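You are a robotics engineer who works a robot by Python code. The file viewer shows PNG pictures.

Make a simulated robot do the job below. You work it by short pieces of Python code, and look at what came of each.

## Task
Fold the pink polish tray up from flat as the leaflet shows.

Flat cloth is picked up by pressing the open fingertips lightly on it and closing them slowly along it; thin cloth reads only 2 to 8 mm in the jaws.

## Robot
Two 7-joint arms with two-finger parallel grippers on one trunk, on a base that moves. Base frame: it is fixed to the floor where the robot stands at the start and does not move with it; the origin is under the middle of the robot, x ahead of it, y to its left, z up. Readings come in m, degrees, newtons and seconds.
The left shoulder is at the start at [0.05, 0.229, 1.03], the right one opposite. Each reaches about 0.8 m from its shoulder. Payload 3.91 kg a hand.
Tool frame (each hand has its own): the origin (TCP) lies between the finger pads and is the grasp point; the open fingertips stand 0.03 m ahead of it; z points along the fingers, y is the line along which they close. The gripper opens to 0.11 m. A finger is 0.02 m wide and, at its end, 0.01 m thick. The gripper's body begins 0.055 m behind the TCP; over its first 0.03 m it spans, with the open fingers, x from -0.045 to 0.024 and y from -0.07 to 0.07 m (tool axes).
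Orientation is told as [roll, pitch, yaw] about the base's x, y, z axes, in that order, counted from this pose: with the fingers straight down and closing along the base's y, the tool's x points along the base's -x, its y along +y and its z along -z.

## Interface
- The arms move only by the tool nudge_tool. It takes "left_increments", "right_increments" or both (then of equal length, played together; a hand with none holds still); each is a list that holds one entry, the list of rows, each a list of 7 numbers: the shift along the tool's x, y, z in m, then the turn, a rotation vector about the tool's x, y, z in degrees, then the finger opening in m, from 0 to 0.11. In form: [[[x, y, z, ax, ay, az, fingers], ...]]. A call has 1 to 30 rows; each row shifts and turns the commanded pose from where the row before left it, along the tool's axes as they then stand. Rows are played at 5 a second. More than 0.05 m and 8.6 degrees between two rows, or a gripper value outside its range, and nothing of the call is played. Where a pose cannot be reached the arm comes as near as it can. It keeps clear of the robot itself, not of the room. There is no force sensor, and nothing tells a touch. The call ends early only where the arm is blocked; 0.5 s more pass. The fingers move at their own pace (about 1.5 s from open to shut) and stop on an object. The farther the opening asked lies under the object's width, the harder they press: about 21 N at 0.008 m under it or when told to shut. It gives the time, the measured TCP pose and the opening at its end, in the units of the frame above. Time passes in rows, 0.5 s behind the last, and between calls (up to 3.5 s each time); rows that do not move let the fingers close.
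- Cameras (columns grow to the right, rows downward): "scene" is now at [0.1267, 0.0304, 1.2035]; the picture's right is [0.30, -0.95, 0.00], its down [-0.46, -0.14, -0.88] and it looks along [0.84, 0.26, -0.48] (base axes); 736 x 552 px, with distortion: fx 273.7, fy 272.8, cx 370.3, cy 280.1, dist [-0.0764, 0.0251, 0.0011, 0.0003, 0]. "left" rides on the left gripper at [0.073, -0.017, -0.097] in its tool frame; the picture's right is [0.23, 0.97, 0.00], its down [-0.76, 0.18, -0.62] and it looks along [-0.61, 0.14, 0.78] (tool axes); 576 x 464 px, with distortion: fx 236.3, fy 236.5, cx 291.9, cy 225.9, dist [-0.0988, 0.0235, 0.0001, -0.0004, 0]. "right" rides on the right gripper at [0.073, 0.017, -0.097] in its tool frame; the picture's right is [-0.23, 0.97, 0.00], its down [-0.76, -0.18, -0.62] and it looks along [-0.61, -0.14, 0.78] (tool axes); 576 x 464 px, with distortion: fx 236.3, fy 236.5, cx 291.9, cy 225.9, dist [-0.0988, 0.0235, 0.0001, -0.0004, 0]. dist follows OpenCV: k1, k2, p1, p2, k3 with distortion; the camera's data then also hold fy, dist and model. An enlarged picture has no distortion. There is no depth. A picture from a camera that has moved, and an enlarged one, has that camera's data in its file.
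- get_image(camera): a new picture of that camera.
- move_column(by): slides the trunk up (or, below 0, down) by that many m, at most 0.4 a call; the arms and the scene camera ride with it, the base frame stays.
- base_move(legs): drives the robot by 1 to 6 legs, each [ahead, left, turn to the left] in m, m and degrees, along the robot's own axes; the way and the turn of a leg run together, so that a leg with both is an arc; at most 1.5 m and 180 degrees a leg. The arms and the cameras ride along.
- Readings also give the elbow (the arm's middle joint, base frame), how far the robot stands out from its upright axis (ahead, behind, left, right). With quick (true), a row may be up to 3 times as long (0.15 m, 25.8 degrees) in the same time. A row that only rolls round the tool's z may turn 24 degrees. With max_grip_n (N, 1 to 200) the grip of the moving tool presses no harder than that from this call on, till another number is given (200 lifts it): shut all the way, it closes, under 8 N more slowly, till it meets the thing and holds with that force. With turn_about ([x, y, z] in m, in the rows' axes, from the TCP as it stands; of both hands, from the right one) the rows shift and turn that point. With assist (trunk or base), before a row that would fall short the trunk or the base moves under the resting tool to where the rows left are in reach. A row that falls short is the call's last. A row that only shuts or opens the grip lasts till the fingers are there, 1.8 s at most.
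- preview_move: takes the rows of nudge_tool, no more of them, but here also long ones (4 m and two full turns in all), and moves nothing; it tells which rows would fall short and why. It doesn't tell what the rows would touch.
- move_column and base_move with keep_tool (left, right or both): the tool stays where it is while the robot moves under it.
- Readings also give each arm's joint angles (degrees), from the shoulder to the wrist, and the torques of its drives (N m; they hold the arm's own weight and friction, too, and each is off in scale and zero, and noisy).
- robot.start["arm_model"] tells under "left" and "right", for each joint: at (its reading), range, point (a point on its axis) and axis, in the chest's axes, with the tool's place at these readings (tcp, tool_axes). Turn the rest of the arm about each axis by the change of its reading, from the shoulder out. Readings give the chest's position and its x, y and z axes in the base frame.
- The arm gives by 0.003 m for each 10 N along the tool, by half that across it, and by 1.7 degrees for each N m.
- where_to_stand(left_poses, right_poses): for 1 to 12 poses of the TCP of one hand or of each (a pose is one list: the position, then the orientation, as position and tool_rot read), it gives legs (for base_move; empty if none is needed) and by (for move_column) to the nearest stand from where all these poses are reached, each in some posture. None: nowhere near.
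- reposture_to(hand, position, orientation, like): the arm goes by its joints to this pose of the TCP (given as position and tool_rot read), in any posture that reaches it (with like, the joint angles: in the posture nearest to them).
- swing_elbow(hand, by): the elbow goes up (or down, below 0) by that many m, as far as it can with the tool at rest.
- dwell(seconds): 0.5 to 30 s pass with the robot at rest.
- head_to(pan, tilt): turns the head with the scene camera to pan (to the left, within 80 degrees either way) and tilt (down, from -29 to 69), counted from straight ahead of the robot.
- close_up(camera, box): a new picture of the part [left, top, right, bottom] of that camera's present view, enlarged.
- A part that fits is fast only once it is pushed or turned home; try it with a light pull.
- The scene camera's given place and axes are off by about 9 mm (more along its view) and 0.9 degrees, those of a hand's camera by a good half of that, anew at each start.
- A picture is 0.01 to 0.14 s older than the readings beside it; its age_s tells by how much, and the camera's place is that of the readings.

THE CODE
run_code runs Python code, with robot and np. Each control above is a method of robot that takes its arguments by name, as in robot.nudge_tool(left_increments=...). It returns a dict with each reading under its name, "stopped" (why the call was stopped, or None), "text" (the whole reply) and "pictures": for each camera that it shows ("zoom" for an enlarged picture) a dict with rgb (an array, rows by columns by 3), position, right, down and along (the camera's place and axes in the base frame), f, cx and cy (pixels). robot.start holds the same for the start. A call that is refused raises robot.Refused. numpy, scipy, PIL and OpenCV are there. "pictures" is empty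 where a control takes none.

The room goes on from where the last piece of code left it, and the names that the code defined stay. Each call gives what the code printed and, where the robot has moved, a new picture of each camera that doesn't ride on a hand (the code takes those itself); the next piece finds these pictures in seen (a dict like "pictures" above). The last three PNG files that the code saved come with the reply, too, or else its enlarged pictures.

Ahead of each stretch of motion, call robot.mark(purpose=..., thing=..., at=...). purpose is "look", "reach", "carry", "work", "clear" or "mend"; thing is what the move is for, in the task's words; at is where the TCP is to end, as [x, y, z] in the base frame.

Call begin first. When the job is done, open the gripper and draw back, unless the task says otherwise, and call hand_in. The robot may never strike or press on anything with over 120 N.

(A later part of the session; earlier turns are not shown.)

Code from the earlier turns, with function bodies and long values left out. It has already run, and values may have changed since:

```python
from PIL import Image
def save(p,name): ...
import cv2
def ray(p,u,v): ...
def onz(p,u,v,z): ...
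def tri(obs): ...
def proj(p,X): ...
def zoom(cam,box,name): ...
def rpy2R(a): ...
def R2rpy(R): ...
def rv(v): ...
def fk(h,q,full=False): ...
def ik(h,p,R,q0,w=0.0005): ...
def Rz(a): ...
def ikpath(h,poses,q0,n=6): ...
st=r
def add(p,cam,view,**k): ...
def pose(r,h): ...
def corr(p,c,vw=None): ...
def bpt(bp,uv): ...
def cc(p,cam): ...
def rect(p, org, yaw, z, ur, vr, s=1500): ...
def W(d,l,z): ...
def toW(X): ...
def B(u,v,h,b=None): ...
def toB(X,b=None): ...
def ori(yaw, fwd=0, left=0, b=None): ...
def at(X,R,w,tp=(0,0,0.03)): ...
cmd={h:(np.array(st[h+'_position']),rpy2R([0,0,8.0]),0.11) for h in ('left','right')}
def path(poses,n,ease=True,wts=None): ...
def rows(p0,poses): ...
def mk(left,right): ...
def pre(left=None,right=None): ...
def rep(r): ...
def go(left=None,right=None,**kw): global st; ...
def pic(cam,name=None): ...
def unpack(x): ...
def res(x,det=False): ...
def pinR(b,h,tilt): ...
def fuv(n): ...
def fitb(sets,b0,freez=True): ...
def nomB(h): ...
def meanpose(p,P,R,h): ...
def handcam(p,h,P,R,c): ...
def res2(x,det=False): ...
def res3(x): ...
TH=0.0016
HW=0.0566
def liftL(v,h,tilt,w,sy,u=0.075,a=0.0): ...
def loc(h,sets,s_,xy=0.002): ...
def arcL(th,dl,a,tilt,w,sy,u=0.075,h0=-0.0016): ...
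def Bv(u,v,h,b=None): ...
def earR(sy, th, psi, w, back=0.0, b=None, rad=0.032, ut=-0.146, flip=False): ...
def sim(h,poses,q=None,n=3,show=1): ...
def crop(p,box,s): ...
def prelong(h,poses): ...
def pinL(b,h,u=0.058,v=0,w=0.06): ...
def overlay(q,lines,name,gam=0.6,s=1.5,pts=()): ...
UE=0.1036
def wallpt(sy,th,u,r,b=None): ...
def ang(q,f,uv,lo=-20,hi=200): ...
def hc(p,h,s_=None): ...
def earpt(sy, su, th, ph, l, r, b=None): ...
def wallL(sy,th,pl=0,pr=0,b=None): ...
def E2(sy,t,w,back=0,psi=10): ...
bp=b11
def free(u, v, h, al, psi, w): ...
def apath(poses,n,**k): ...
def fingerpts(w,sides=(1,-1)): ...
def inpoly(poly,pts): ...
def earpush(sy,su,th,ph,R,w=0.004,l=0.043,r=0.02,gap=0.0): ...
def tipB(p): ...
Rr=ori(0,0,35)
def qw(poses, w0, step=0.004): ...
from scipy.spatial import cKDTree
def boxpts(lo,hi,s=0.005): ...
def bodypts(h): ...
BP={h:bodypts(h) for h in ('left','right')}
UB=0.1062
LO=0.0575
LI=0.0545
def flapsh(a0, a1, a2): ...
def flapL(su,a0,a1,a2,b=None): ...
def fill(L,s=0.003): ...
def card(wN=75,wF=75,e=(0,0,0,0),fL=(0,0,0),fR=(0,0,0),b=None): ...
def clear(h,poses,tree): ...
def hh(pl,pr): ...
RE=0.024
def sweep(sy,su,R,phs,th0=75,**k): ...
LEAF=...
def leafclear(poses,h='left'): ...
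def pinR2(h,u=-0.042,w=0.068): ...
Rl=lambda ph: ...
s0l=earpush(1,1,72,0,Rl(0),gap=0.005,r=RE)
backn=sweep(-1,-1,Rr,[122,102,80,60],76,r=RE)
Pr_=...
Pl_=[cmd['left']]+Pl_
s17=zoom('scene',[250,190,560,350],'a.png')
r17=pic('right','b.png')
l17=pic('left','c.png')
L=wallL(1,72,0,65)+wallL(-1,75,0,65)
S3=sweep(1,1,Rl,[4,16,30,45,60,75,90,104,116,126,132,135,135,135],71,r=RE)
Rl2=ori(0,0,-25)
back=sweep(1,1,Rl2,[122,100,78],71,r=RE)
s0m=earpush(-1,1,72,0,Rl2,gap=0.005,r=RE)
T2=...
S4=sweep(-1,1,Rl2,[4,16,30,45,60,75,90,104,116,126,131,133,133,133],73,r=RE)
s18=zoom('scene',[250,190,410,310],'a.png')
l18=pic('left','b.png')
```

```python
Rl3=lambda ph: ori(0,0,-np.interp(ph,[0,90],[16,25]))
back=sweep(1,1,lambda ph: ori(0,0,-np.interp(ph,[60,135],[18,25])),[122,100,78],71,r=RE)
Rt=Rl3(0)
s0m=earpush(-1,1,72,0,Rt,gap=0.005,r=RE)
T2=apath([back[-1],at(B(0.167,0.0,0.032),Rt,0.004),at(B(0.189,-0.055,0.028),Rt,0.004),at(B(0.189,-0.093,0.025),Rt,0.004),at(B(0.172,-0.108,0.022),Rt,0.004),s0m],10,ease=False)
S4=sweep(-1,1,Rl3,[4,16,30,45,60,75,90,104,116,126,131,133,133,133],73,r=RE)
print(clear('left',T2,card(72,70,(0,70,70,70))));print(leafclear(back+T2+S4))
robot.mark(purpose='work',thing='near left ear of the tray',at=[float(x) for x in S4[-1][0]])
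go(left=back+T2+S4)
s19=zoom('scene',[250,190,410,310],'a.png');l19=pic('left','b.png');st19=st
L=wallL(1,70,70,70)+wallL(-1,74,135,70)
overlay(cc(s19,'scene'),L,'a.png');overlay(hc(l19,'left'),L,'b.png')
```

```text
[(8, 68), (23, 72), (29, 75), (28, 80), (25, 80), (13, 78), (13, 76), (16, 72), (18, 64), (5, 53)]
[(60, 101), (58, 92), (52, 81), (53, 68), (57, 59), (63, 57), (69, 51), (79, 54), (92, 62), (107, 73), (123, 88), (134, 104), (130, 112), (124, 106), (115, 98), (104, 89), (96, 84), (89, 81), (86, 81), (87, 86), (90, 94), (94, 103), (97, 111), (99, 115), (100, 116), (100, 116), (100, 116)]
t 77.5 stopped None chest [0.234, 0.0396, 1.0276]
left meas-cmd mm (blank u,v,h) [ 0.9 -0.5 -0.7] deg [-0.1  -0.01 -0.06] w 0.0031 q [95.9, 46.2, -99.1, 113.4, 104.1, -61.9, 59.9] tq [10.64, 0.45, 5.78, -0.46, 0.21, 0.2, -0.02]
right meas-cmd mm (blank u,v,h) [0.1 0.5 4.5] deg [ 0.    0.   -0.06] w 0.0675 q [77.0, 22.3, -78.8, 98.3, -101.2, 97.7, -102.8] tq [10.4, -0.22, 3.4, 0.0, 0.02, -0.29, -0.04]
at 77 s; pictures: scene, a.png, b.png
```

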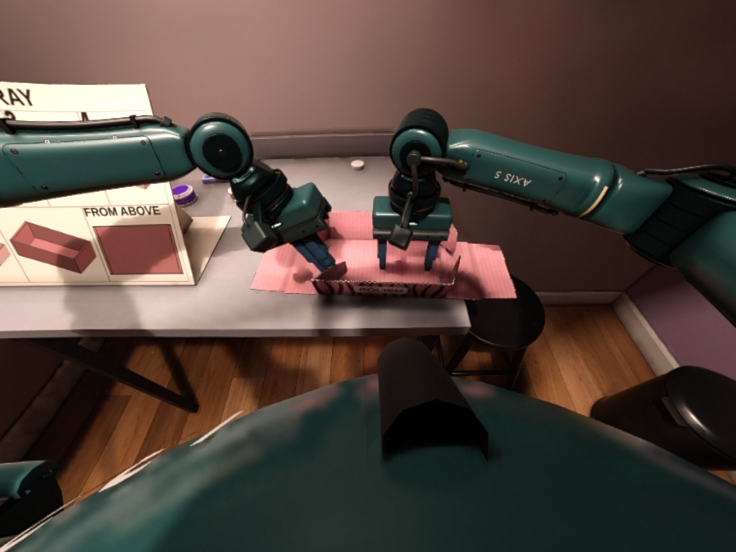

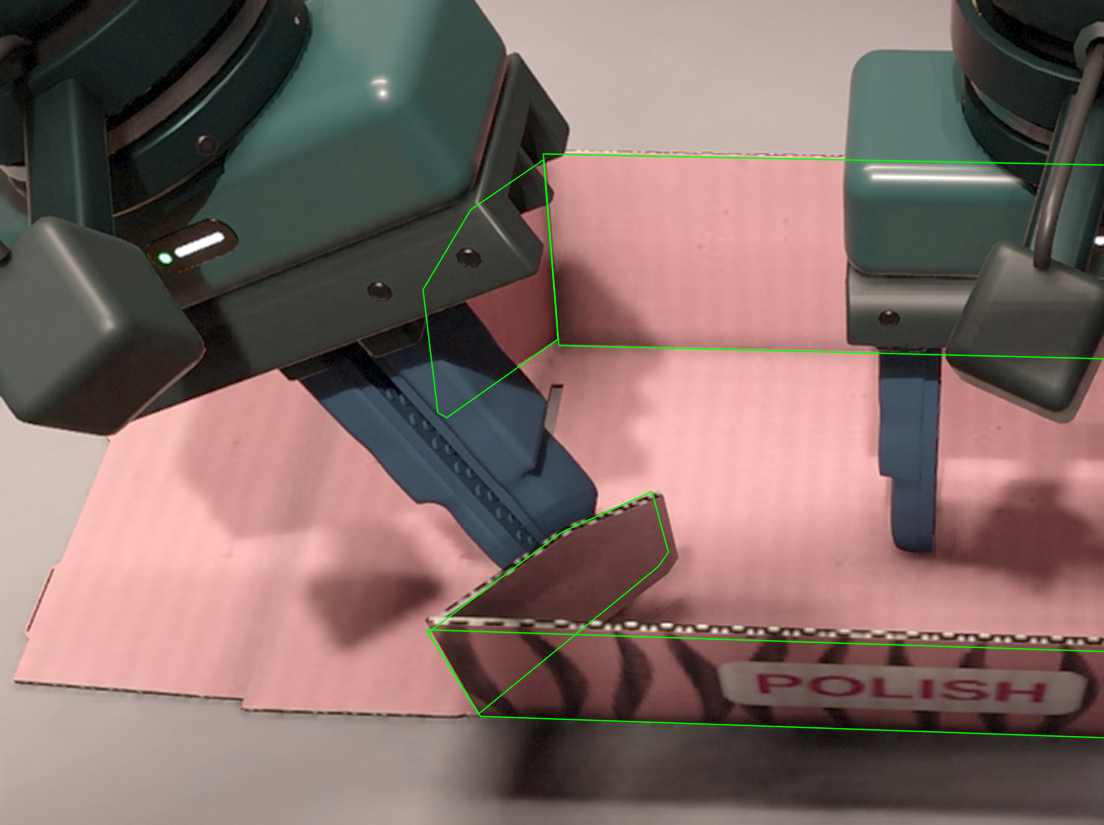

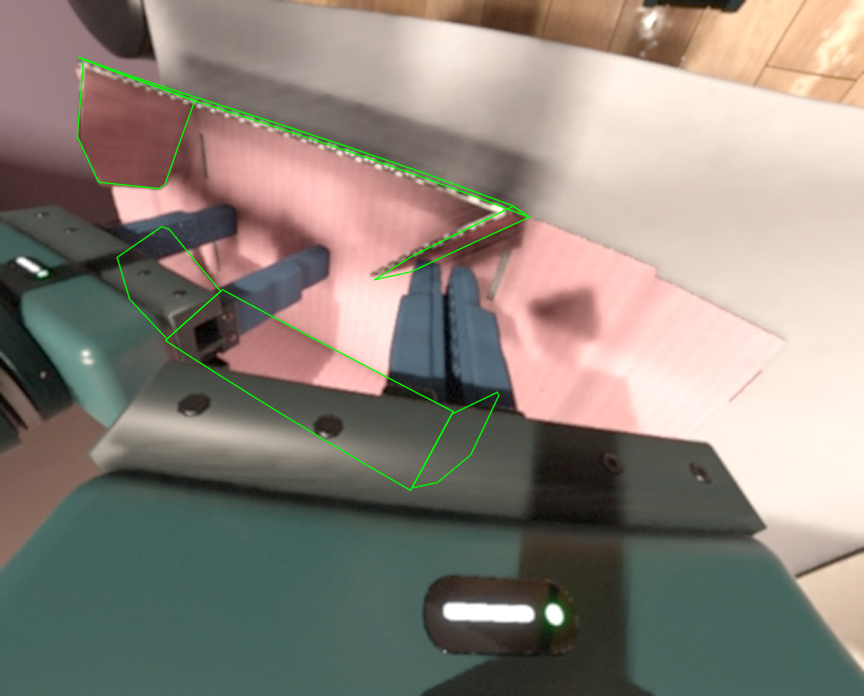

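```python
def fprofile(w,side):
    # 2D outline of one finger in (y,z) of the tool, side=+1 inner, -1 outer
    pr=[(0,-.055),(0,.03),(.0085,.03),(.011,.024),(.011,.002),(.016,0),(.016,-.04),(.021,-.04),(.021,-.055)]
    P=np.concatenate([np.linspace(pr[i],pr[i+1],30) for i in range(len(pr)-1)]);P[:,0]=side*(P[:,0]+w/2);P[:,1]-=0.03;return P
def f2d(c,al,w,side):
    a=np.radians(al);P=fprofile(w,side);return c+P[:,:1]*np.array([np.cos(a),np.sin(a)])+P[:,1:]*np.array([np.sin(a),-np.cos(a)])
def innerc(F,m,al,w,gap=0):
    e=(F[3]-F[2])/LI;n=np.array([e[1],-e[0]]);a=np.radians(al)
    yt=np.array([np.cos(a),np.sin(a)]);k=np.clip(0.5+3*(n@yt),0,1)
    c=F[2]+e*m-yt*(w/2+0.0085*k)
    X=f2d(c,al,w,1)-F[2];msk=(X@e>-0.003)&(X@e<LI);return c-n*((X@n)[msk].max()+TH/2+gap)
def outergap(F,c,al,w):
    e=(F[1]-F[0])/LO;n=np.array([e[1],-e[0]]);X=f2d(c,al,w,-1)-F[0];msk=(X@e>-0.01)&(X@e<LO+0.002)
    return -((X@n)[msk].max()+TH/2) if msk.any() else 0.05
def endpose(su,c,al,w,b=None,v=0.0): return at(B(su*(UB-c[0]),v,c[1],b),ori(0,0,-su*al,b),w)
def state(a0,be): cu=be+180-a0;return flapsh(a0,cu/2,cu/2)
PH1=[]
for a0,m in zip([2,8,17,28,40,52,63,73,81,87],[.036,.034,.031,.028,.025,.023,.022,.021,.021,.021]):
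    cu=a0*np.interp(m,[.02,.036],[.5,.75]);F=flapsh(a0,cu/2,cu/2);al=np.interp(a0,[0,63,87],[75,75,72]);c=innerc(F,m,al,0.05);PH1.append((c,al,0.05,F))
def solve_al(F,m,w,gap):
    g=np.arange(0,80,0.25);d=np.array([outergap(F,innerc(F,m,a,w),a,w) for a in g]);ok=np.where(d>=gap)[0]
    al=g[ok.max()] if len(ok) else 0.;return (innerc(F,m,al,w),al,w,F)
PH2=[solve_al(state(89,be),m,0.05,0.0005) for be,m in zip([-41,-33,-24,-15,-6,3,11],[.024,.027,.030,.033,.035,.0365,.038])]
PH3=[solve_al(state(89,be),m,w,0.001) for be,m,w in zip([21,32,43,54,64,73],[.039,.040,.041,.042,.043,.044],[.046,.042,.038,.032,.026,.02])]
im=np.full((900,1100,3),255,np.uint8);px=lambda X:np.stack([850+X[:,0]*4000,560-X[:,1]*4000],1).astype(np.int32)
cv2.polylines(im,[px(np.array([[.06,-.0016],[-.024,-.0016],[-.024,-.03]]))],False,(0,0,0),2)
for i,(c,al,w,F) in enumerate(PH1+PH2+PH3):
    print(i,c,round(al,1),w,'gap',round(outergap(F,c,al,w),4),'low',f2d(c,al,w,-1)[:,1].min().round(4))
    if i%3==1 or i==22:
        col=tuple(int(x) for x in cv2.applyColorMap(np.uint8([[i*11]]),cv2.COLORMAP_JET)[0,0]*0.8)
        for X in (F,f2d(c,al,w,1),f2d(c,al,w,-1)): cv2.polylines(im,[px(X)],False,col,2 if X is F else 1,cv2.LINE_AA)
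Image.fromarray(im).save('a.png')
```

```text
0 [-0.1075 -0.0357] 75.0 0.05 gap 0.05 low -0.0689
1 [-0.1044 -0.0198] 75.0 0.05 gap 0.05 low -0.053
2 [-0.0964 -0.0013] 75.0 0.05 gap 0.05 low -0.0345
3 [-0.0836  0.0162] 75.0 0.05 gap 0.05 low -0.017
4 [-0.0678  0.0297] 75.0 0.05 gap 0.0453 low -0.0036
5 [-0.0507  0.0393] 75.0 0.05 gap 0.0344 low 0.0061
6 [-0.0339  0.0454] 75.0 0.05 gap 0.0252 low 0.0122
7 [-0.0178  0.053 ] 73.8 0.05 gap 0.0142 low 0.0201
8 [-0.0047  0.0551] 72.8 0.05 gap 0.0061 low 0.0225
9 [0.0043 0.0537] 72.0 0.05 gap 0.001 low 0.0214
10 [0.0084 0.0548] 65.8 0.05 gap 0.0005 low 0.0243
11 [0.0108 0.055 ] 59.2 0.05 gap 0.0006 low 0.0262
12 [0.0134 0.0541] 52.0 0.05 gap 0.0006 low 0.0277
13 [0.0158 0.0525] 44.5 0.05 gap 0.0006 low 0.029
14 [0.0175 0.0492] 38.8 0.05 gap 0.0006 low 0.0283
15 [0.0186 0.0447] 35.0 0.05 gap 0.0005 low 0.0255
16 [0.0192 0.04  ] 32.5 0.05 gap 0.0006 low 0.022
17 [0.0187 0.0371] 23.8 0.046 gap 0.001 low 0.0244
18 [0.0177 0.0322] 17.8 0.042 gap 0.001 low 0.0232
19 [0.0159 0.0257] 17.2 0.038 gap 0.001 low 0.0176
20 [0.0135 0.0212] 12.8 0.032 gap 0.001 low 0.0158
21 [0.0107 0.017 ] 11.2 0.026 gap 0.001 low 0.0128
22 [0.0078 0.0136] 11.8 0.02 gap 0.001 low 0.0098
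at 77 s; pictures: a.png
```

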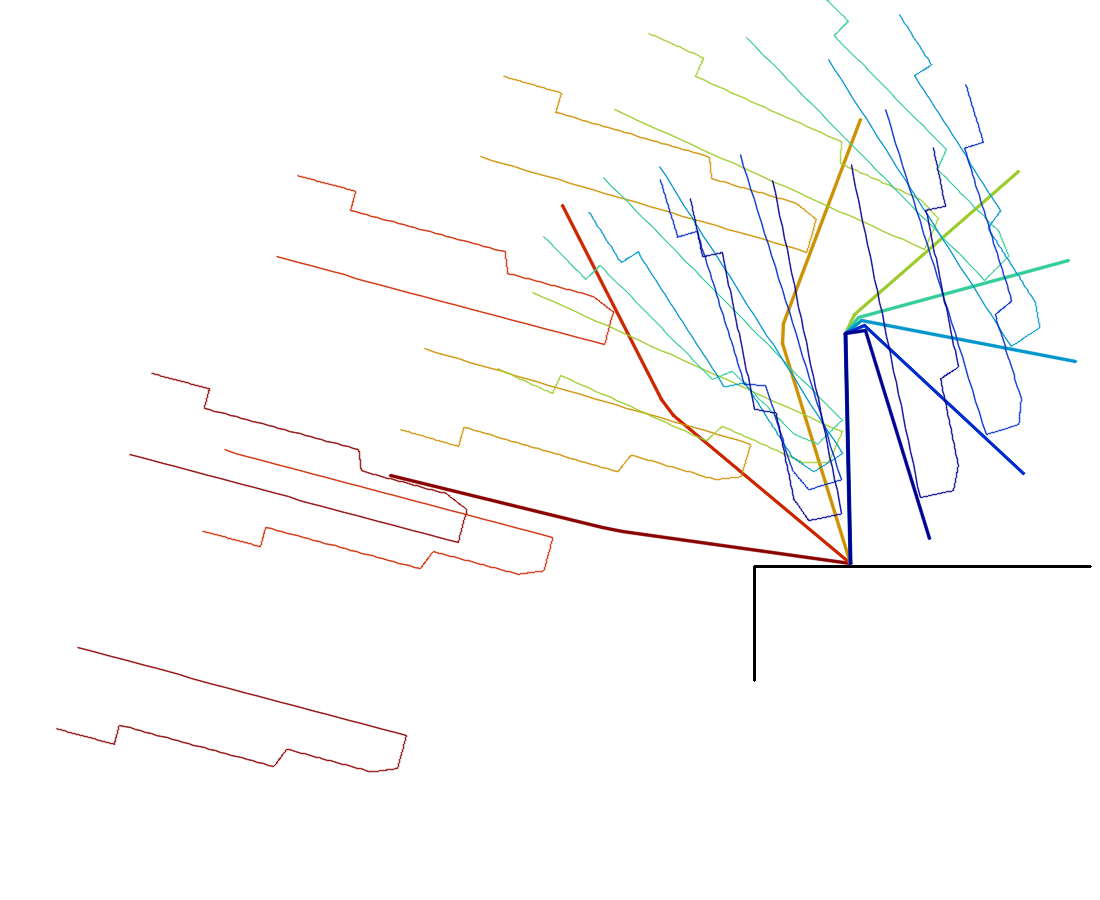

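```python
ER=[endpose(-1,c,al,w) for c,al,w,F in PH1+PH2+PH3]
backl=sweep(-1,1,Rl2,[122,102,82,64],74,r=RE)
def pinL2(h): return at(B(0.046,0,h),ori(0,0,0),0.06)
Pl_=backl+qw(apath([backl[-1],at(B(0.150,-0.034,0.06),ori(0,0,-22),0.004),at(B(0.120,-0.014,0.088),ori(0,0,-16),0.012),at(B(0.072,-0.002,0.08),ori(0,0,-7),0.044),at(B(0.048,0,0.045),ori(0,0,-1),0.06),pinL2(0.004),pinL2(-0.004)],15,wts=[3,3.5,4,4,4,1.6]),0.004,0.008)
under=endpose(-1,np.array([-0.114,-0.046]),75,0.05)
Pr_=[cmd['right']]*3+qw(apath([cmd['right'],at(B(-0.046,0,0.05),ori(0,0,3),0.068),at(B(-0.10,0,0.10),ori(0,0,20),0.05),at(B(-0.20,0,0.082),ori(0,0,50),0.05),at(B(-0.250,0,0.015),ori(0,0,70),0.05),at(B(-0.246,0,-0.042),ori(0,0,75),0.05),under],19,wts=[3,4.5,7,5.5,3.2,1.6]),0.068,0.008)
tr=card(72,70,(70,70,70,70));print(len(Pl_),len(Pr_))
print(clear('right',Pr_,tr));print(clear('left',Pl_,tr));print([hh(Pl_[min(i,len(Pl_)-1)],p) for i,p in enumerate(Pr_)]);print([hh(Pl_[-1],p) for p in ER[9:]])
print([round(p[2],3) for p in Pl_],[round(p[2],3) for p in Pr_])
pre(Pl_,Pr_);prelong('right',Pr_[5::3]+[under]+ER[::2])
sim('right',Pr_[5::3]+[under]+ER[::4]);
```

```text
19 22
[(0, 29), (0, 29), (0, 29), (11, 41), (28, 56), (36, 72), (32, 85), (31, 100), (34, 115), (38, 120), (46, 127), (57, 129), (65, 123), (54, 121), (42, 121), (36, 121), (36, 118), (31, 110), (16, 101), (16, 97), (10, 86), (7, 70)]
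[(1, 54), (0, 59), (0, 63), (5, 66), (10, 77), (13, 88), (18, 98), (24, 108), (31, 114), (28, 110), (30, 105), (33, 101), (39, 89), (44, 75), (32, 61), (17, 46), (6, 36), (1, 30), (0, 27)]
[45, 60, 75, 90, 99, 106, 117, 130, 141, 151, 153, 155, 161, 169, 188, 207, 220, 225, 231, 235, 227, 213]
[71, 64, 58, 52, 46, 43, 42, 43, 42, 32, 32, 27, 27, 31]
[0.004, 0.004, 0.004, 0.004, 0.004, 0.004, 0.004, 0.004, 0.004, 0.02, 0.034, 0.046, 0.046, 0.046, 0.06, 0.06, 0.06, 0.06, 0.06] [0.068, 0.068, 0.068, 0.068, 0.068, 0.068, 0.068, 0.058, 0.058, 0.05, 0.05, 0.05, 0.05, 0.05, 0.05, 0.05, 0.05, 0.05, 0.05, 0.05, 0.05, 0.05]
right hand would fall short: row 20 (row 20: joint 7 at its end (1 is at the shoulder); short by 0.004 m and 1.0 degrees; another posture of the arm reaches the last pose; with assist the robot looks for a place from which the rows are in reach)
right hand would fall short: row 6 (row 6: joint 7 at its end (1 is at the shoulder); short by 0.004 m and 0.0 degrees; another posture of the arm reaches the last pose; with assist the robot looks for a place from which the rows are in reach)
[  80.   24.  -74.  100.  -96.  100. -103.] 0.0 0.0 [ 0.337 -0.339 -0.044]
[  78.   39.  -63.  107.  -87.   94. -110.] 0.0 0.0 [ 0.298 -0.411 -0.044]
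[  63.   60.  -52.  110.  -73.   79. -131.] 0.0 0.0 [ 0.207 -0.489 -0.066]
[  44.   72.  -45.  101.  -50.   69. -162.] 0.0 0.0 [ 0.137 -0.519 -0.07 ]
[  13.   49.   -6.   87.  -60.   87. -172.] 0.0 0.0 [ 0.116 -0.461 -0.196]
[  15.   19.   21.   82.  -90.  112. -172.] 0.0016 0.6 [ 0.143 -0.335 -0.277]
[  14.   18.   19.   83.  -90.  110. -172.] 0.0002 0.1 [ 0.141 -0.33  -0.279]
[  14.   17.   19.   85.  -90.  110. -170.] 0.0 0.0 [ 0.142 -0.327 -0.28 ]
[  17.   14.   17.   97.  -89.  108. -156.] 0.0 0.0 [ 0.157 -0.311 -0.28 ]
[  19.   10.   10.  104.  -94.  104. -147.] 0.0 0.0 [ 0.17  -0.284 -0.281]
[  27.   13.   -2.  110. -107.  109. -136.] 0.0 0.0 [ 0.206 -0.299 -0.259]
[  36.   16.  -16.  110. -116.  115. -128.] 0.0 0.0 [ 0.24  -0.311 -0.231]
[  49.   24.  -38.  108. -116.  115. -118.] 0.0 0.0 [ 0.278 -0.343 -0.178]
at 77 s; pictures: scene
```

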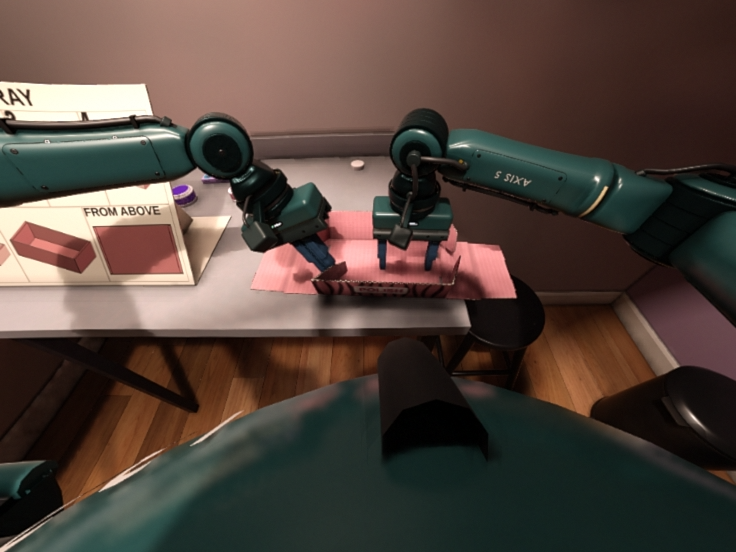

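```python
PH1=[]
for a0,m in zip([2,8,17,28,40,52,63,73,81,87],[.038,.037,.034,.030,.027,.024,.023,.022,.022,.022]):
    cu=a0*np.interp(m,[.02,.036],[.5,.75]);F=flapsh(a0,cu/2,cu/2);c=innerc(F,m,66,0.05);PH1.append((c,66,0.05,F))
for c,al,w,F in PH1+PH2[:2]: print(c,round(outergap(F,c,al,w),4),f2d(c,al,w,-1)[:,1].min().round(4))
ER=[endpose(-1,c,al,w) for c,al,w,F in PH1+PH2+PH3]
under=endpose(-1,np.array([-0.120,-0.043]),66,0.05)
Pr_=[cmd['right']]*3+qw(apath([cmd['right'],at(B(-0.046,0,0.05),ori(0,0,3),0.068),at(B(-0.10,0,0.10),ori(0,0,18),0.05),at(B(-0.20,0,0.082),ori(0,0,45),0.05),at(B(-0.252,0,0.015),ori(0,0,62),0.05),at(B(-0.249,0,-0.036),ori(0,0,66),0.05),under],18,wts=[3,4.5,7,5.5,3.0,1.6]),0.068,0.008)
print(clear('right',Pr_,tr));print([hh(Pl_[min(i,len(Pl_)-1)],p) for i,p in enumerate(Pr_)])
pre(Pl_,Pr_);prelong('right',Pr_[5::3]+[under]+ER[::2])
sim('right',Pr_[5::3]+[under]+ER[::4]);
```

```text
[-0.1146 -0.0363] 0.05 -0.0669
[-0.1129 -0.0197] 0.05 -0.0503
[-0.1042  0.0016] 0.05 -0.029
[-0.0897  0.0198] 0.05 -0.0108
[-0.0731  0.0335] 0.05 0.0029
[-0.0555  0.0421] 0.0386 0.0115
[-0.0384  0.0477] 0.0308 0.0171
[-0.0216  0.0523] 0.0207 0.0217
[-0.0064  0.0567] 0.0102 0.0261
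[0.003  0.0551] 0.0046 0.0245
[0.0084 0.0548] 0.0005 0.0243
[0.0108 0.055 ] 0.0006 0.0262
[(0, 29), (0, 29), (0, 29), (12, 42), (30, 58), (36, 74), (31, 88), (29, 106), (37, 118), (41, 123), (53, 130), (59, 131), (62, 128), (51, 128), (42, 127), (40, 124), (37, 115), (18, 103), (12, 95), (8, 85), (4, 71)]
[45, 60, 75, 90, 99, 106, 120, 136, 148, 158, 163, 166, 171, 180, 200, 216, 222, 227, 231, 226, 213]
every row is in reach
every row is in reach
[  80.   24.  -74.  100.  -96.  100. -103.] 0.0 0.0 [ 0.337 -0.339 -0.043]
[  78.   40.  -63.  108.  -87.   95. -110.] 0.0 0.0 [ 0.295 -0.415 -0.043]
[  63.   61.  -53.  110.  -73.   80. -132.] 0.0 0.0 [ 0.203 -0.492 -0.063]
[  45.   73.  -47.  101.  -52.   70. -162.] 0.0 0.0 [ 0.136 -0.52  -0.066]
[  15.   54.  -13.   89.  -62.   82. -172.] 0.0 0.0 [ 0.117 -0.477 -0.175]
[  13.   45.   -9.   88.  -69.   84. -172.] 0.0 0.0 [ 0.118 -0.446 -0.212]
[  13.   45.   -9.   88.  -69.   84. -172.] 0.0 0.0 [ 0.118 -0.446 -0.212]
[  13.   45.   -9.   90.  -69.   84. -170.] 0.0 0.0 [ 0.119 -0.446 -0.211]
[  18.   46.  -10.  101.  -69.   81. -156.] 0.0 0.0 [ 0.137 -0.448 -0.202]
[  24.   41.  -17.  106.  -76.   76. -145.] 0.0 0.0 [ 0.166 -0.426 -0.21 ]
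[  35.   40.  -26.  110.  -87.   81. -133.] 0.0 0.0 [ 0.203 -0.422 -0.19 ]
[  47.   36.  -37.  110.  -99.   93. -121.] 0.0 0.0 [ 0.248 -0.403 -0.164]
[  56.   31.  -49.  108. -108.  106. -114.] 0.0 0.0 [ 0.286 -0.374 -0.141]
at 77 s; pictures: scene
```

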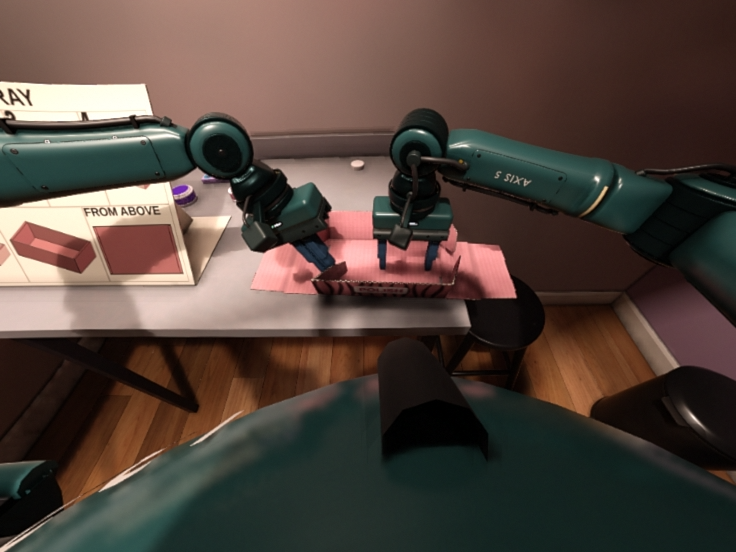

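```python
robot.mark(purpose='reach',thing='right end wall of the tray (left hand pins the base)',at=[float(x) for x in under[0]])
go(Pl_,Pr_)
s20=zoom('scene',[250,190,560,350],'a.png');r20=pic('right','b.png');st20=st
L=wallL(1,70,70,70)+wallL(-1,72,70,70)+flapL(-1,0,0,0)+flapL(1,0,0,0)
overlay(cc(s20,'scene'),L,'a.png');overlay(hc(r20,'right'),L,'b.png')
```

```text
t 82.1 stopped None chest [0.2344, 0.039, 1.0291]
left meas-cmd mm (blank u,v,h) [-0.6  0.4  4.6] deg [0.   0.   0.14] w 0.0598 q [99.2, 19.5, -106.6, 95.9, 97.5, -75.8, 71.0] tq [9.81, 0.32, 3.24, -0.98, -0.22, 0.26, -0.02]
right meas-cmd mm (blank u,v,h) [-1.   0.6 -1.9] deg [ 0.03 -0.3   0.34] w 0.0496 q [11.9, 41.2, -5.1, 87.8, -72.8, 87.8, -171.7] tq [8.38, 7.44, 5.01, 3.96, 1.02, -0.18, 0.0]
at 82 s; pictures: scene, a.png, b.png
```

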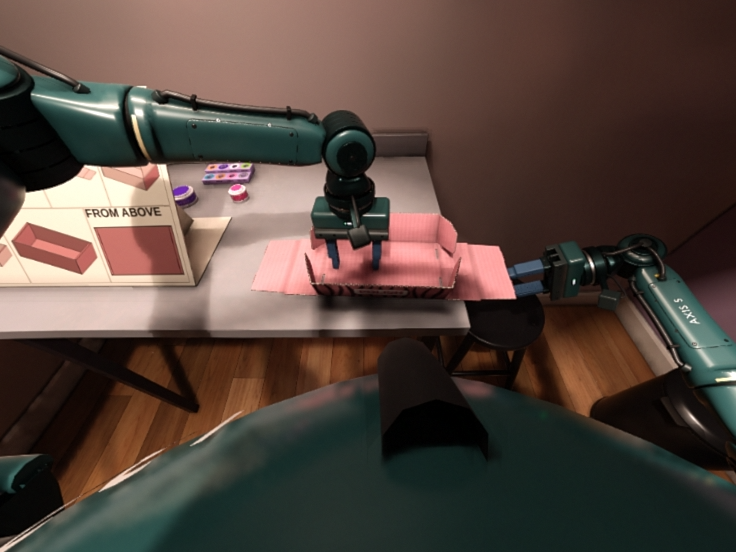

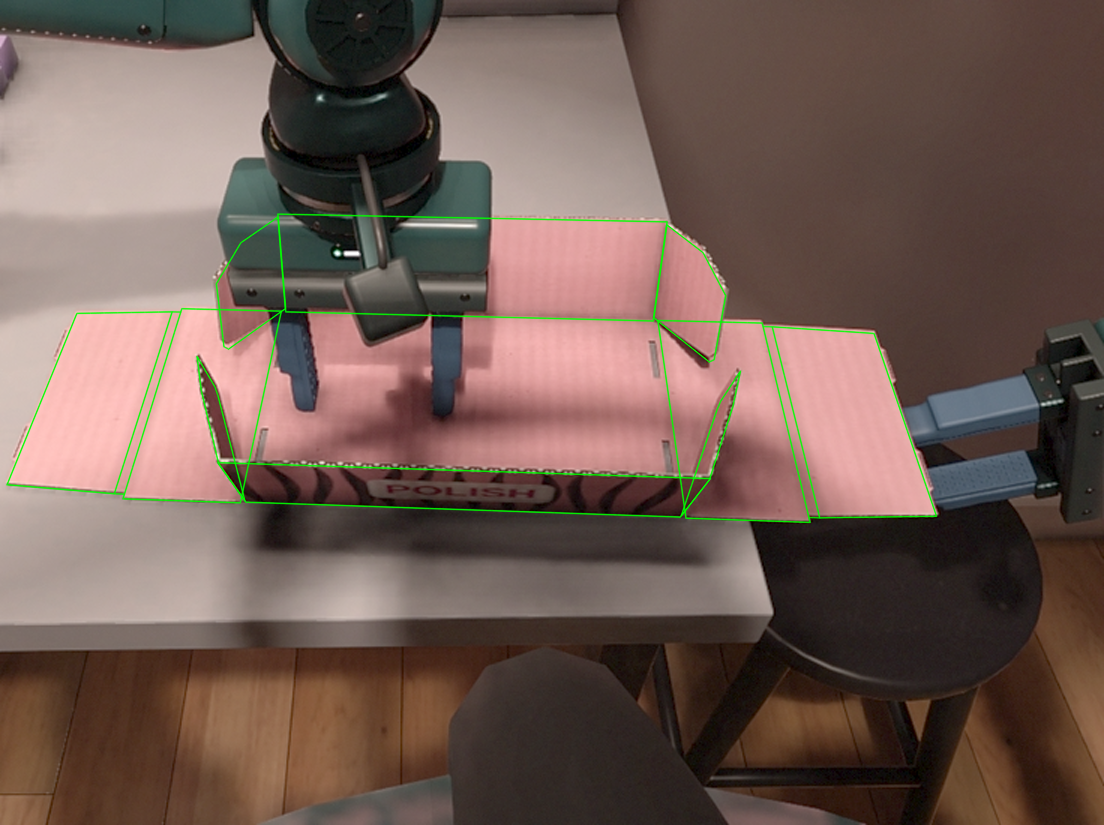

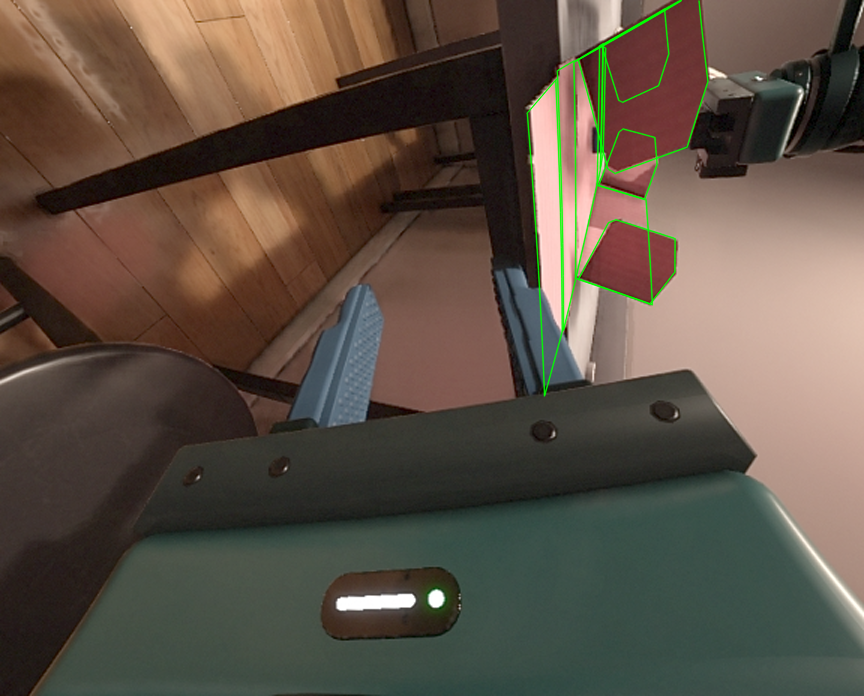

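```python
robot.mark(purpose='work',thing='right end wall of the tray',at=[float(x) for x in ER[9][0]])
go(right=ER[:10])
def look(L,hand='right',box=[340,170,540,320]):
    global sS,hS
    sS=zoom('scene',box,'a.png');hS=pic(hand)
    overlay(cc(sS,'scene'),L,'a.png');overlay(hc(hS,hand),L,'b.png')
look(wallL(1,70,70,86)+wallL(-1,72,70,86)+flapL(-1,87,22,22))
```

```text
t 84.4 stopped None chest [0.2344, 0.0389, 1.029]
left meas-cmd mm (blank u,v,h) [-0.7  0.4  4.6] deg [ 0.01 -0.1   0.14] w 0.0597 q [99.3, 19.5, -106.6, 95.9, 97.5, -75.8, 71.0] tq [9.75, 0.28, 3.26, -1.03, -0.23, 0.22, -0.04]
right meas-cmd mm (blank u,v,h) [ 1.3 -1.1 -0.7] deg [ 0.02 -0.2   0.24] w 0.0496 q [22.8, 35.6, -13.9, 106.6, -80.4, 79.6, -144.5] tq [10.69, 3.49, 4.03, 3.68, 0.89, -0.69, 0.04]
at 84 s; pictures: scene, a.png, b.png
```

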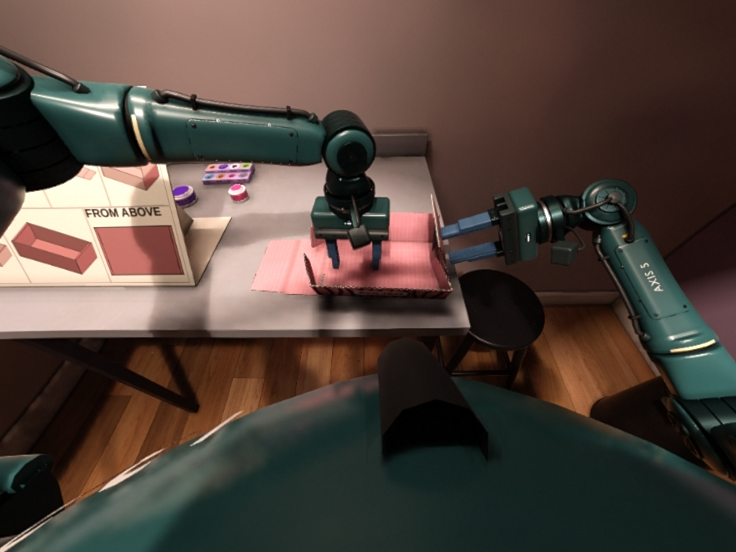

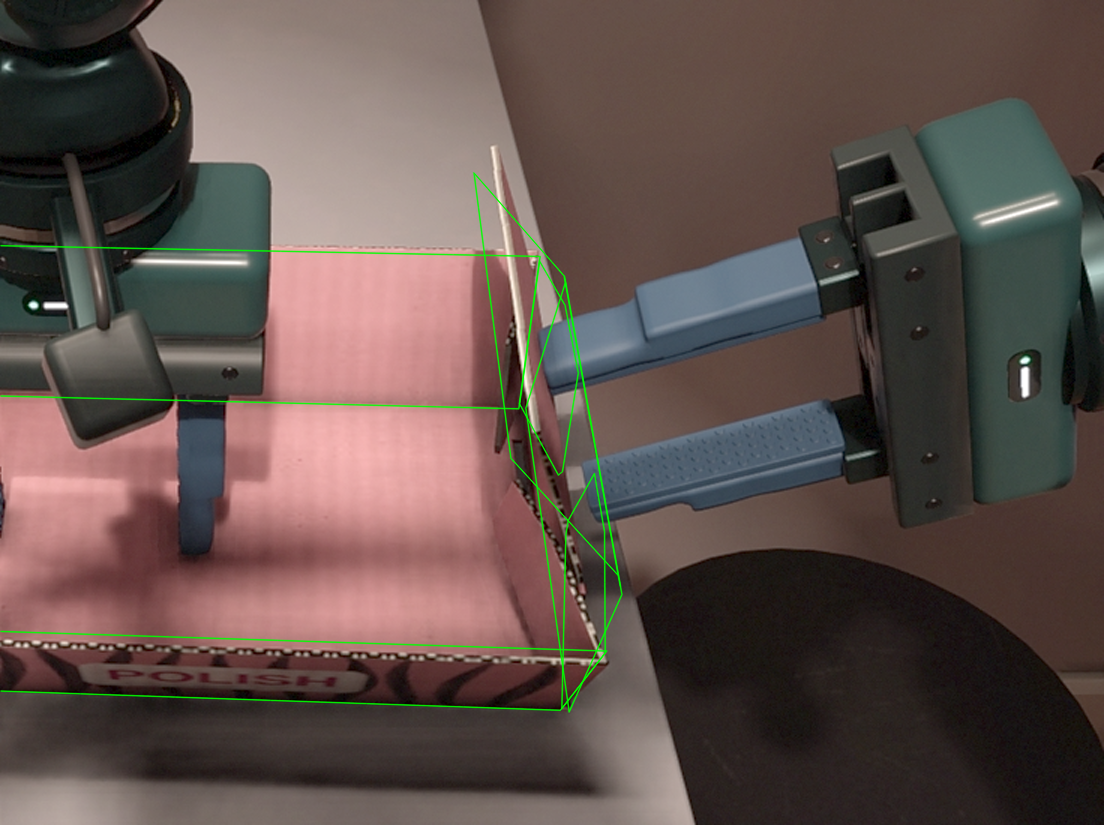

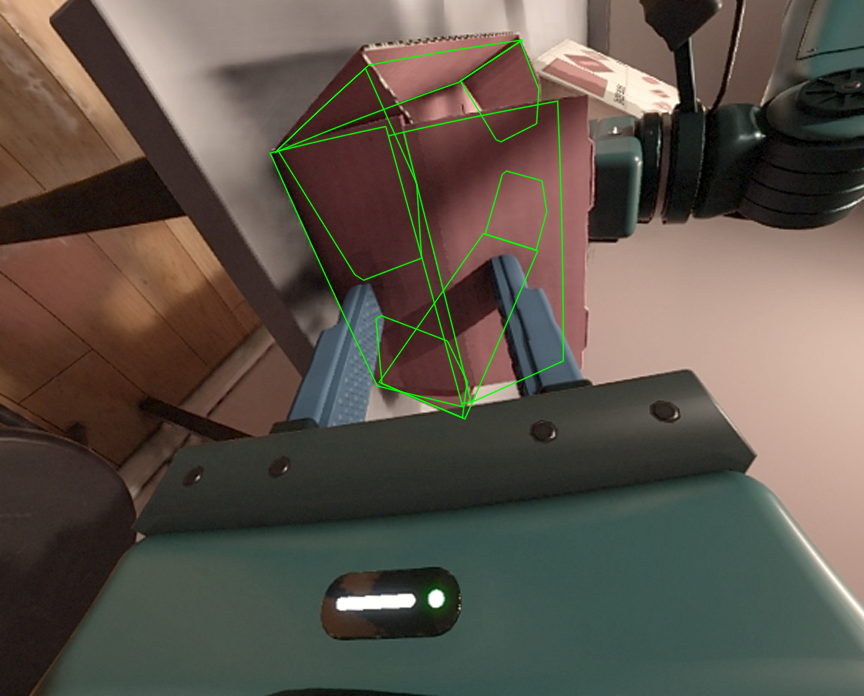

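```python
st21=st
r21a=zoom('right',[170,10,420,290],'a.png');s21a=zoom('scene',[410,180,480,305],'b.png');l21=pic('left','c.png')
def bright(p,name,g=0.55): Image.fromarray(np.clip(255*(p['rgb']/255.)**g,0,255).astype(np.uint8)).save(name)
bright(r21a,'a.png');bright(s21a,'b.png',0.7)
```

```text
at 84 s; pictures: c.png, a.png, b.png
```

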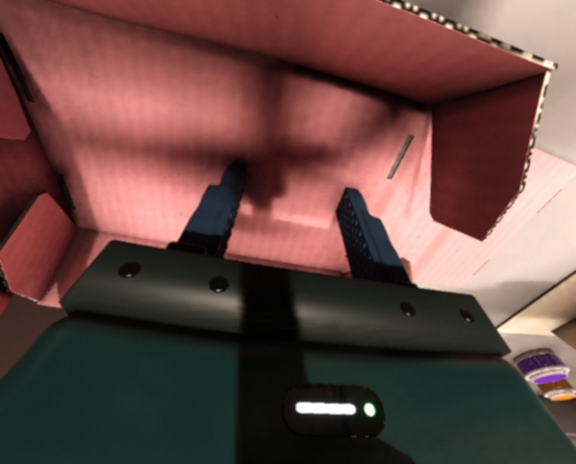

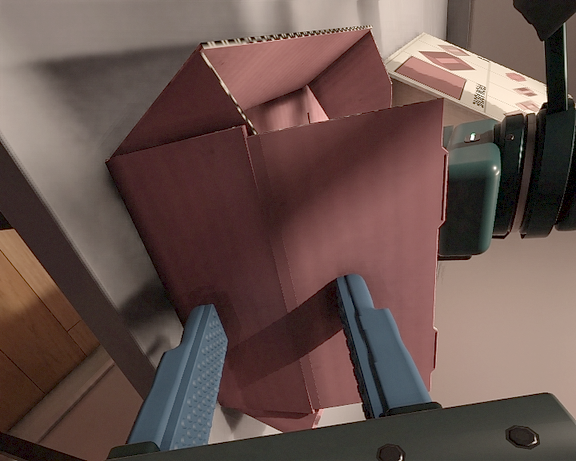

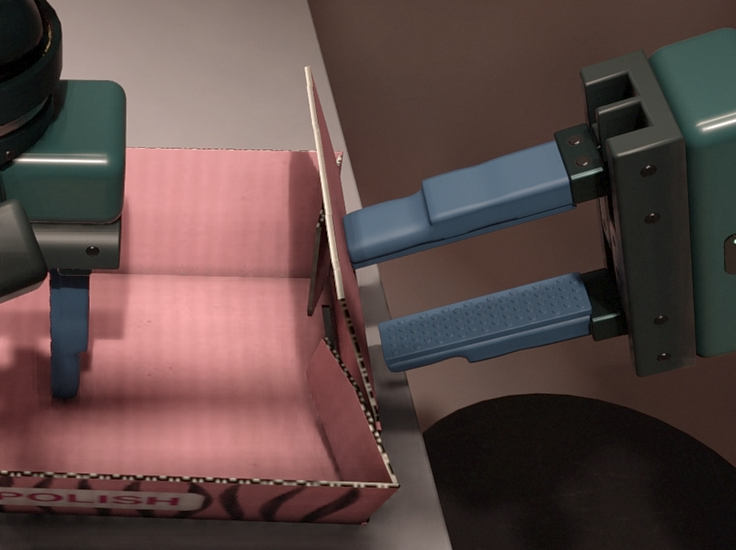

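```python
def fpt(su,a,i,v,off=0):
    P=flapsh(*a);return B(su*(UB-P[i,0]),v,P[i,1])
qr=hc(r21a,'right',st21);qs=cc(s21a,'scene')
for nm,uv,v in (('base',(107,161),-.0668),('otop',(244,125),-.0668),('strip2',(257,134),-.064),('tipN',(443,98),-.0608),('otopF',(306,414),.0668),('strip2F',(314,411),.064)):
    o,d=ray(qr,*uv);o=toB(o);d=toB(bp[:3]+d);X=o+d*(v-o[1])/d[1];print(nm,'s,h',round(X[0]+UB,4),round(X[2],4))
for nm,uv,v in (('tipF',(308,67),.0608),('tipN',(341,298),-.0608),('otopN',(379,429),-.0668)):
    o,d=ray(qs,*uv);o=toB(o);d=toB(bp[:3]+d);X=o+d*(v-o[1])/d[1];print(nm,'s,h',round(X[0]+UB,4),round(X[2],4))
print('near wall',ang(qr,lambda a:wallpt(-1,a,-UE,HW),(202,44)),ang(qs,lambda a:wallpt(-1,a,-UE,HW),(397,486)),'far wall',ang(qs,lambda a:wallpt(1,a,-UE,HW),(341,153)))
print('near ear',ang(qs,lambda a:earpt(-1,-1,67,a,.0617,.0393),(325,340)),'far',ang(qs,lambda a:earpt(1,-1,66,a,.0617,.005),(310,314)))
P,R=meanpose(r21a,*pose(st21,'right'),'right');print('inner pad edge',toB(P+R@[0,.025,.03])+[UB,0,0],'back',toB(P+R@[0,.0335,.03])+[UB,0,0],'outer',toB(P+R@[0,-.025,.03])+[UB,0,0]);print((toB(P)-toB(cmd['right'][0]))*1000)
```

```text
base s,h 0.0019 -0.0009
otop s,h 0.0196 0.0502
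strip2 s,h 0.0143 0.0573
tipN s,h 0.0361 0.1122
otopF s,h 0.0061 0.0528
strip2F s,h 0.0069 0.0577
tipF s,h 0.0292 0.1116
tipN s,h 0.0296 0.112
otopN s,h 0.0075 0.0567
near wall (67.25, 5.7) (68.5, 1.4) far wall (65.0, 1.1)
near ear (108.5, 0.8) far (105.5, 2.9)
inner pad edge [ 0.0141 -0.001   0.0768] back [ 0.0175 -0.001   0.0846] outer [-0.0063 -0.0007  0.0312]
[ 0.8636 -0.8538 -1.0564]
at 84 s; pictures: none, as the robot has not moved
```

```python
def st2(a0,cu): return flapsh(a0,cu/2,cu/2)
Q=[]
for a0,cu,m,w,al in ((95,17,.031,.056,66),(92,22,.038,.062,66)):
    F=st2(a0,cu);Q.append((innerc(F,m,al,w),al,w,F))
Q+=[solve_al(state(89.5,be),m,0.062,0.0008) for be,m in zip([-58,-50,-41,-32,-22,-12,-3],[.041,.042,.042,.042,.042,.042,.042])]
for c,al,w,F in Q: print(c,al,w,round(outergap(F,c,al,w),4),f2d(c,al,w,-1)[:,1].min().round(4))
PQ=[endpose(-1,c,al,w) for c,al,w,F in Q];print([hh(cmd['left'],p) for p in PQ]);pre(right=PQ)
```

```text
[0.0035 0.0602] 66 0.056 0.0102 0.0268
[0.0035 0.0644] 66 0.062 0.0096 0.0283
[0.0098 0.068 ] 67.25 0.062 0.001 0.0316
[0.0128 0.0668] 61.5 0.062 0.0009 0.0321
[0.0154 0.0637] 56.0 0.062 0.0008 0.031
[0.0176 0.0599] 51.0 0.062 0.0008 0.0292
[0.0195 0.0549] 46.25 0.062 0.0009 0.0264
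[0.0208 0.0491] 42.75 0.062 0.0009 0.0223
[0.0214 0.043 ] 41.0 0.062 0.001 0.0171
[68, 66, 61, 54, 48, 43, 39, 36, 36]
every row is in reach
at 84 s; pictures: scene
```

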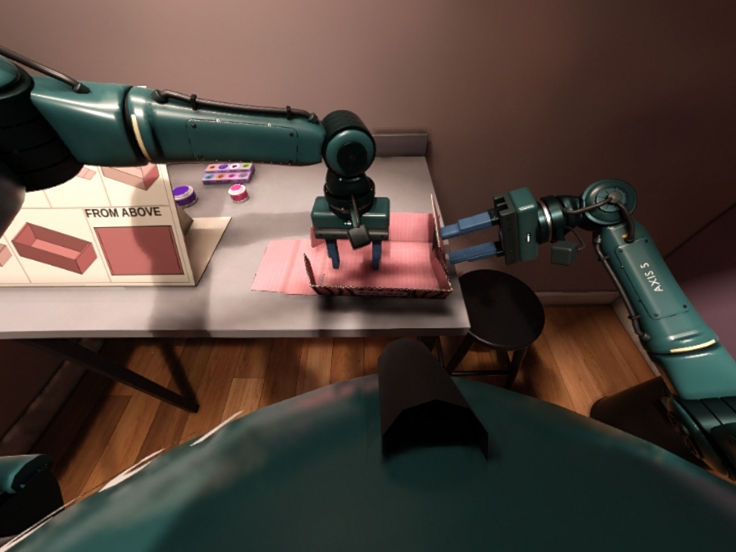

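```python
robot.mark(purpose='work',thing='right inner end panel of the tray',at=[float(x) for x in PQ[-1][0]])
go(right=PQ);st22=st
r22a=zoom('right',[170,10,420,290],'a.png');s22a=zoom('scene',[380,185,490,305],'b.png');l22=pic('left','c.png')
bright(r22a,'a.png');bright(s22a,'b.png',0.7)
```

```text
t 86.6 stopped None chest [0.2343, 0.0389, 1.029]
left meas-cmd mm (blank u,v,h) [-0.8  0.4  4.6] deg [0.   0.   0.04] w 0.0597 q [99.2, 19.5, -106.6, 95.9, 97.5, -75.8, 71.0] tq [9.75, 0.68, 3.17, -1.12, -0.19, 0.19, -0.02]
right meas-cmd mm (blank u,v,h) [-0.6  0.2 -0.1] deg [ 0.11 -0.09 -0.06] w 0.0629 q [39.5, 36.2, -30.2, 110.8, -96.7, 88.9, -125.8] tq [10.4, 3.5, 4.45, 2.45, 0.5, -0.26, -0.07]
at 87 s; pictures: scene, c.png, a.png, b.png
```

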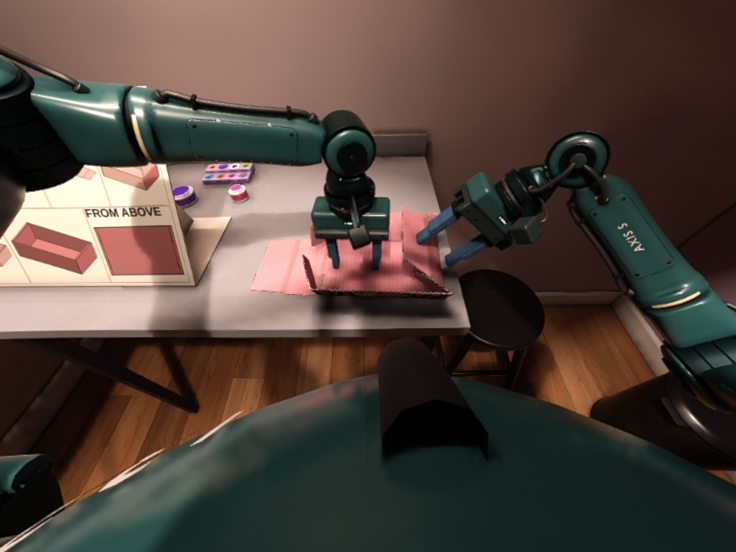

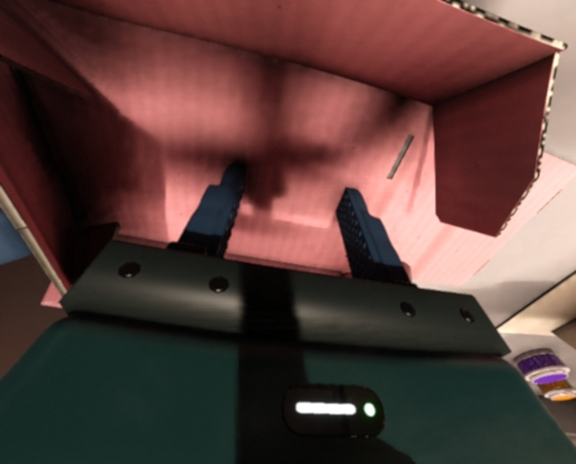

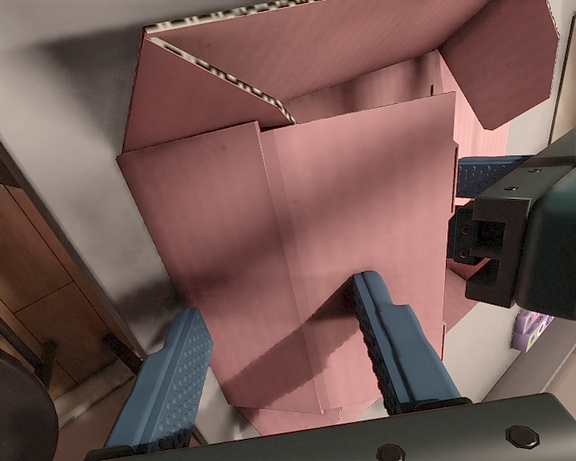

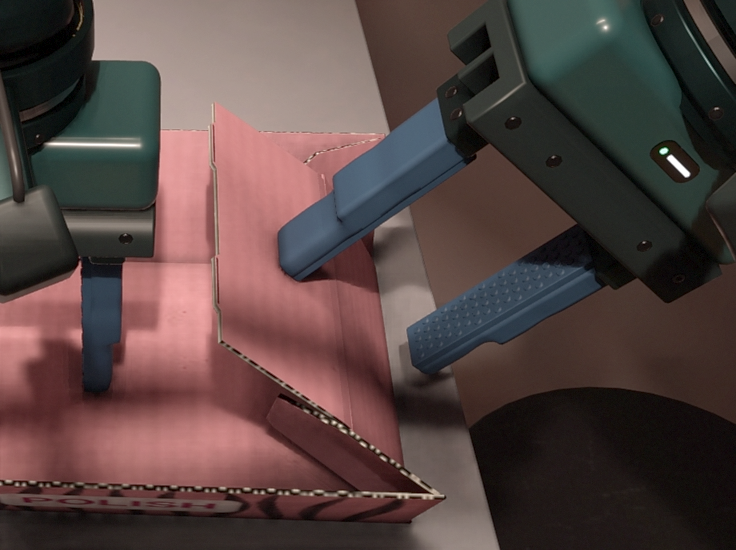

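```python
def onv(q,uv,v,su=-1):
    o,d=ray(q,*uv);o=toB(o);d=toB(bp[:3]+d);X=o+d*(v-o[1])/d[1];return np.array([UB-su*X[0],X[2]])
qr=hc(r22a,'right',st22);qs=cc(s22a,'scene')
for nm,uv,v in (('base',(116,157),-.0668),('otop',(257,121),-.0668),('strip2',(272,128),-.064),('tipN',(455,92),-.0608),('otopF',(323,415),.0668),('baseF',(229,405),.0668)): print(nm,onv(qr,uv,v))
for nm,uv,v in (('tipF',(214,102),.0608),('tipN',(219,341),-.0608),('otopN',(354,436),-.0668),('otopF',(324,173),.0668)): print(nm,onv(qs,uv,v))
def tri2(a,b): X,e=tri([(qr,*a),(qs,*b)]);X=toB(X);return X[0]+UB,X[2],X[1],e
print(tri2((455,92),(219,341)),tri2((257,121),(354,436)),tri2((145,30),(443,496)))
print('near wall',ang(qr,lambda a:wallpt(-1,a,-UE,HW),(145,30)),ang(qs,lambda a:wallpt(-1,a,-UE,HW),(443,496)),'far wall',ang(qs,lambda a:wallpt(1,a,-UE,HW),(384,135)))
print('near ear',ang(qs,lambda a:earpt(-1,-1,61,a,.0617,.0393),(279,396)))
P,R=meanpose(r22a,*pose(st22,'right'),'right');print('inner pad edge',toB(P+R@[0,.0315,.03])+[UB,0,0],'outer',toB(P+R@[0,-.0315,.03])+[UB,0,0]);print((toB(P)-toB(cmd['right'][0]))*1000)
```

```text
base [-0.0002 -0.0045]
otop [0.034  0.0405]
strip2 [0.0361 0.0449]
tipN [0.0776 0.0842]
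otopF [0.0273 0.0489]
baseF [-0.0012 -0.0018]
tipF [0.0755 0.0872]
tipN [0.0761 0.0871]
otopN [0.0287 0.0493]
otopF [0.0289 0.0499]
(np.float64(0.07584213466495203), np.float64(0.08573299947999546), np.float64(-0.06051601965176573), [0.0007, 0.0007]) (np.float64(0.028348643739734447), np.float64(0.048770181725866), np.float64(-0.06707619795512194), [0.0006, 0.0006]) (np.float64(0.0021587101230728656), np.float64(0.049506147178730364), np.float64(-0.09115024305967129), [0.0009, 0.0009])
near wall (63.0, 5.0) (64.25, 1.1) far wall (63.0, 0.0)
near ear (143.25, 3.6)
inner pad edge [ 0.0449 -0.0004  0.0632] outer [-0.0025 -0.0003  0.0218]
[-0.2662 -0.4488 -0.4904]
at 87 s; pictures: none, as the robot has not moved
```

```python
def fromA(A,al,w):
    a=np.radians(al);return np.array(A)+w/2*np.array([np.cos(a),np.sin(a)])
U=[(fromA(A,al,w),al,w) for A,al,w in (((-0.002,0.023),46,0.062),((-0.001,0.025),53,0.066),((0.0,0.027),60,0.070),((0.001,0.028),67,0.076),((0.0015,0.028),73,0.083),((0.002,0.028),77,0.090),((0.002,0.028),77,0.095),((0.002,0.028),73,0.095))]
for c,al,w in U: print(c+w/2*np.array([np.cos(np.radians(al)),np.sin(np.radians(al))]))
PU=[endpose(-1,*u) for u in U];pre(right=PU)
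robot.mark(purpose='mend',thing='right inner end panel of the tray',at=[float(x) for x in PU[-1][0]])
go(right=PU);st23=st
r23a=zoom('right',[150,10,450,290],'a.png');s23a=zoom('scene',[390,175,500,305],'b.png')
bright(r23a,'a.png');bright(s23a,'b.png',0.7)
```

```text
[0.0411 0.0676]
[0.0387 0.0777]
[0.035  0.0876]
[0.0307 0.098 ]
[0.0258 0.1074]
[0.0222 0.1157]
[0.0234 0.1206]
[0.0298 0.1188]
every row is in reach
t 91.2 stopped None chest [0.2353, 0.0397, 1.0286]
left meas-cmd mm (blank u,v,h) [-0.9  0.5  4.6] deg [0.   0.   0.04] w 0.0592 q [99.3, 19.5, -106.5, 95.9, 97.6, -75.9, 71.1] tq [9.62, 0.23, 3.19, -1.33, -0.19, 0.09, -0.04]
right meas-cmd mm (blank u,v,h) [ 0.8  0.9 -0.2] deg [-0.09 -0.11 -0.07] w 0.0953 q [22.0, 33.8, -12.9, 106.4, -76.2, 76.6, -145.6] tq [9.35, 3.66, 4.02, 3.82, 0.91, -0.48, -0.05]
at 91 s; pictures: scene, a.png, b.png
```

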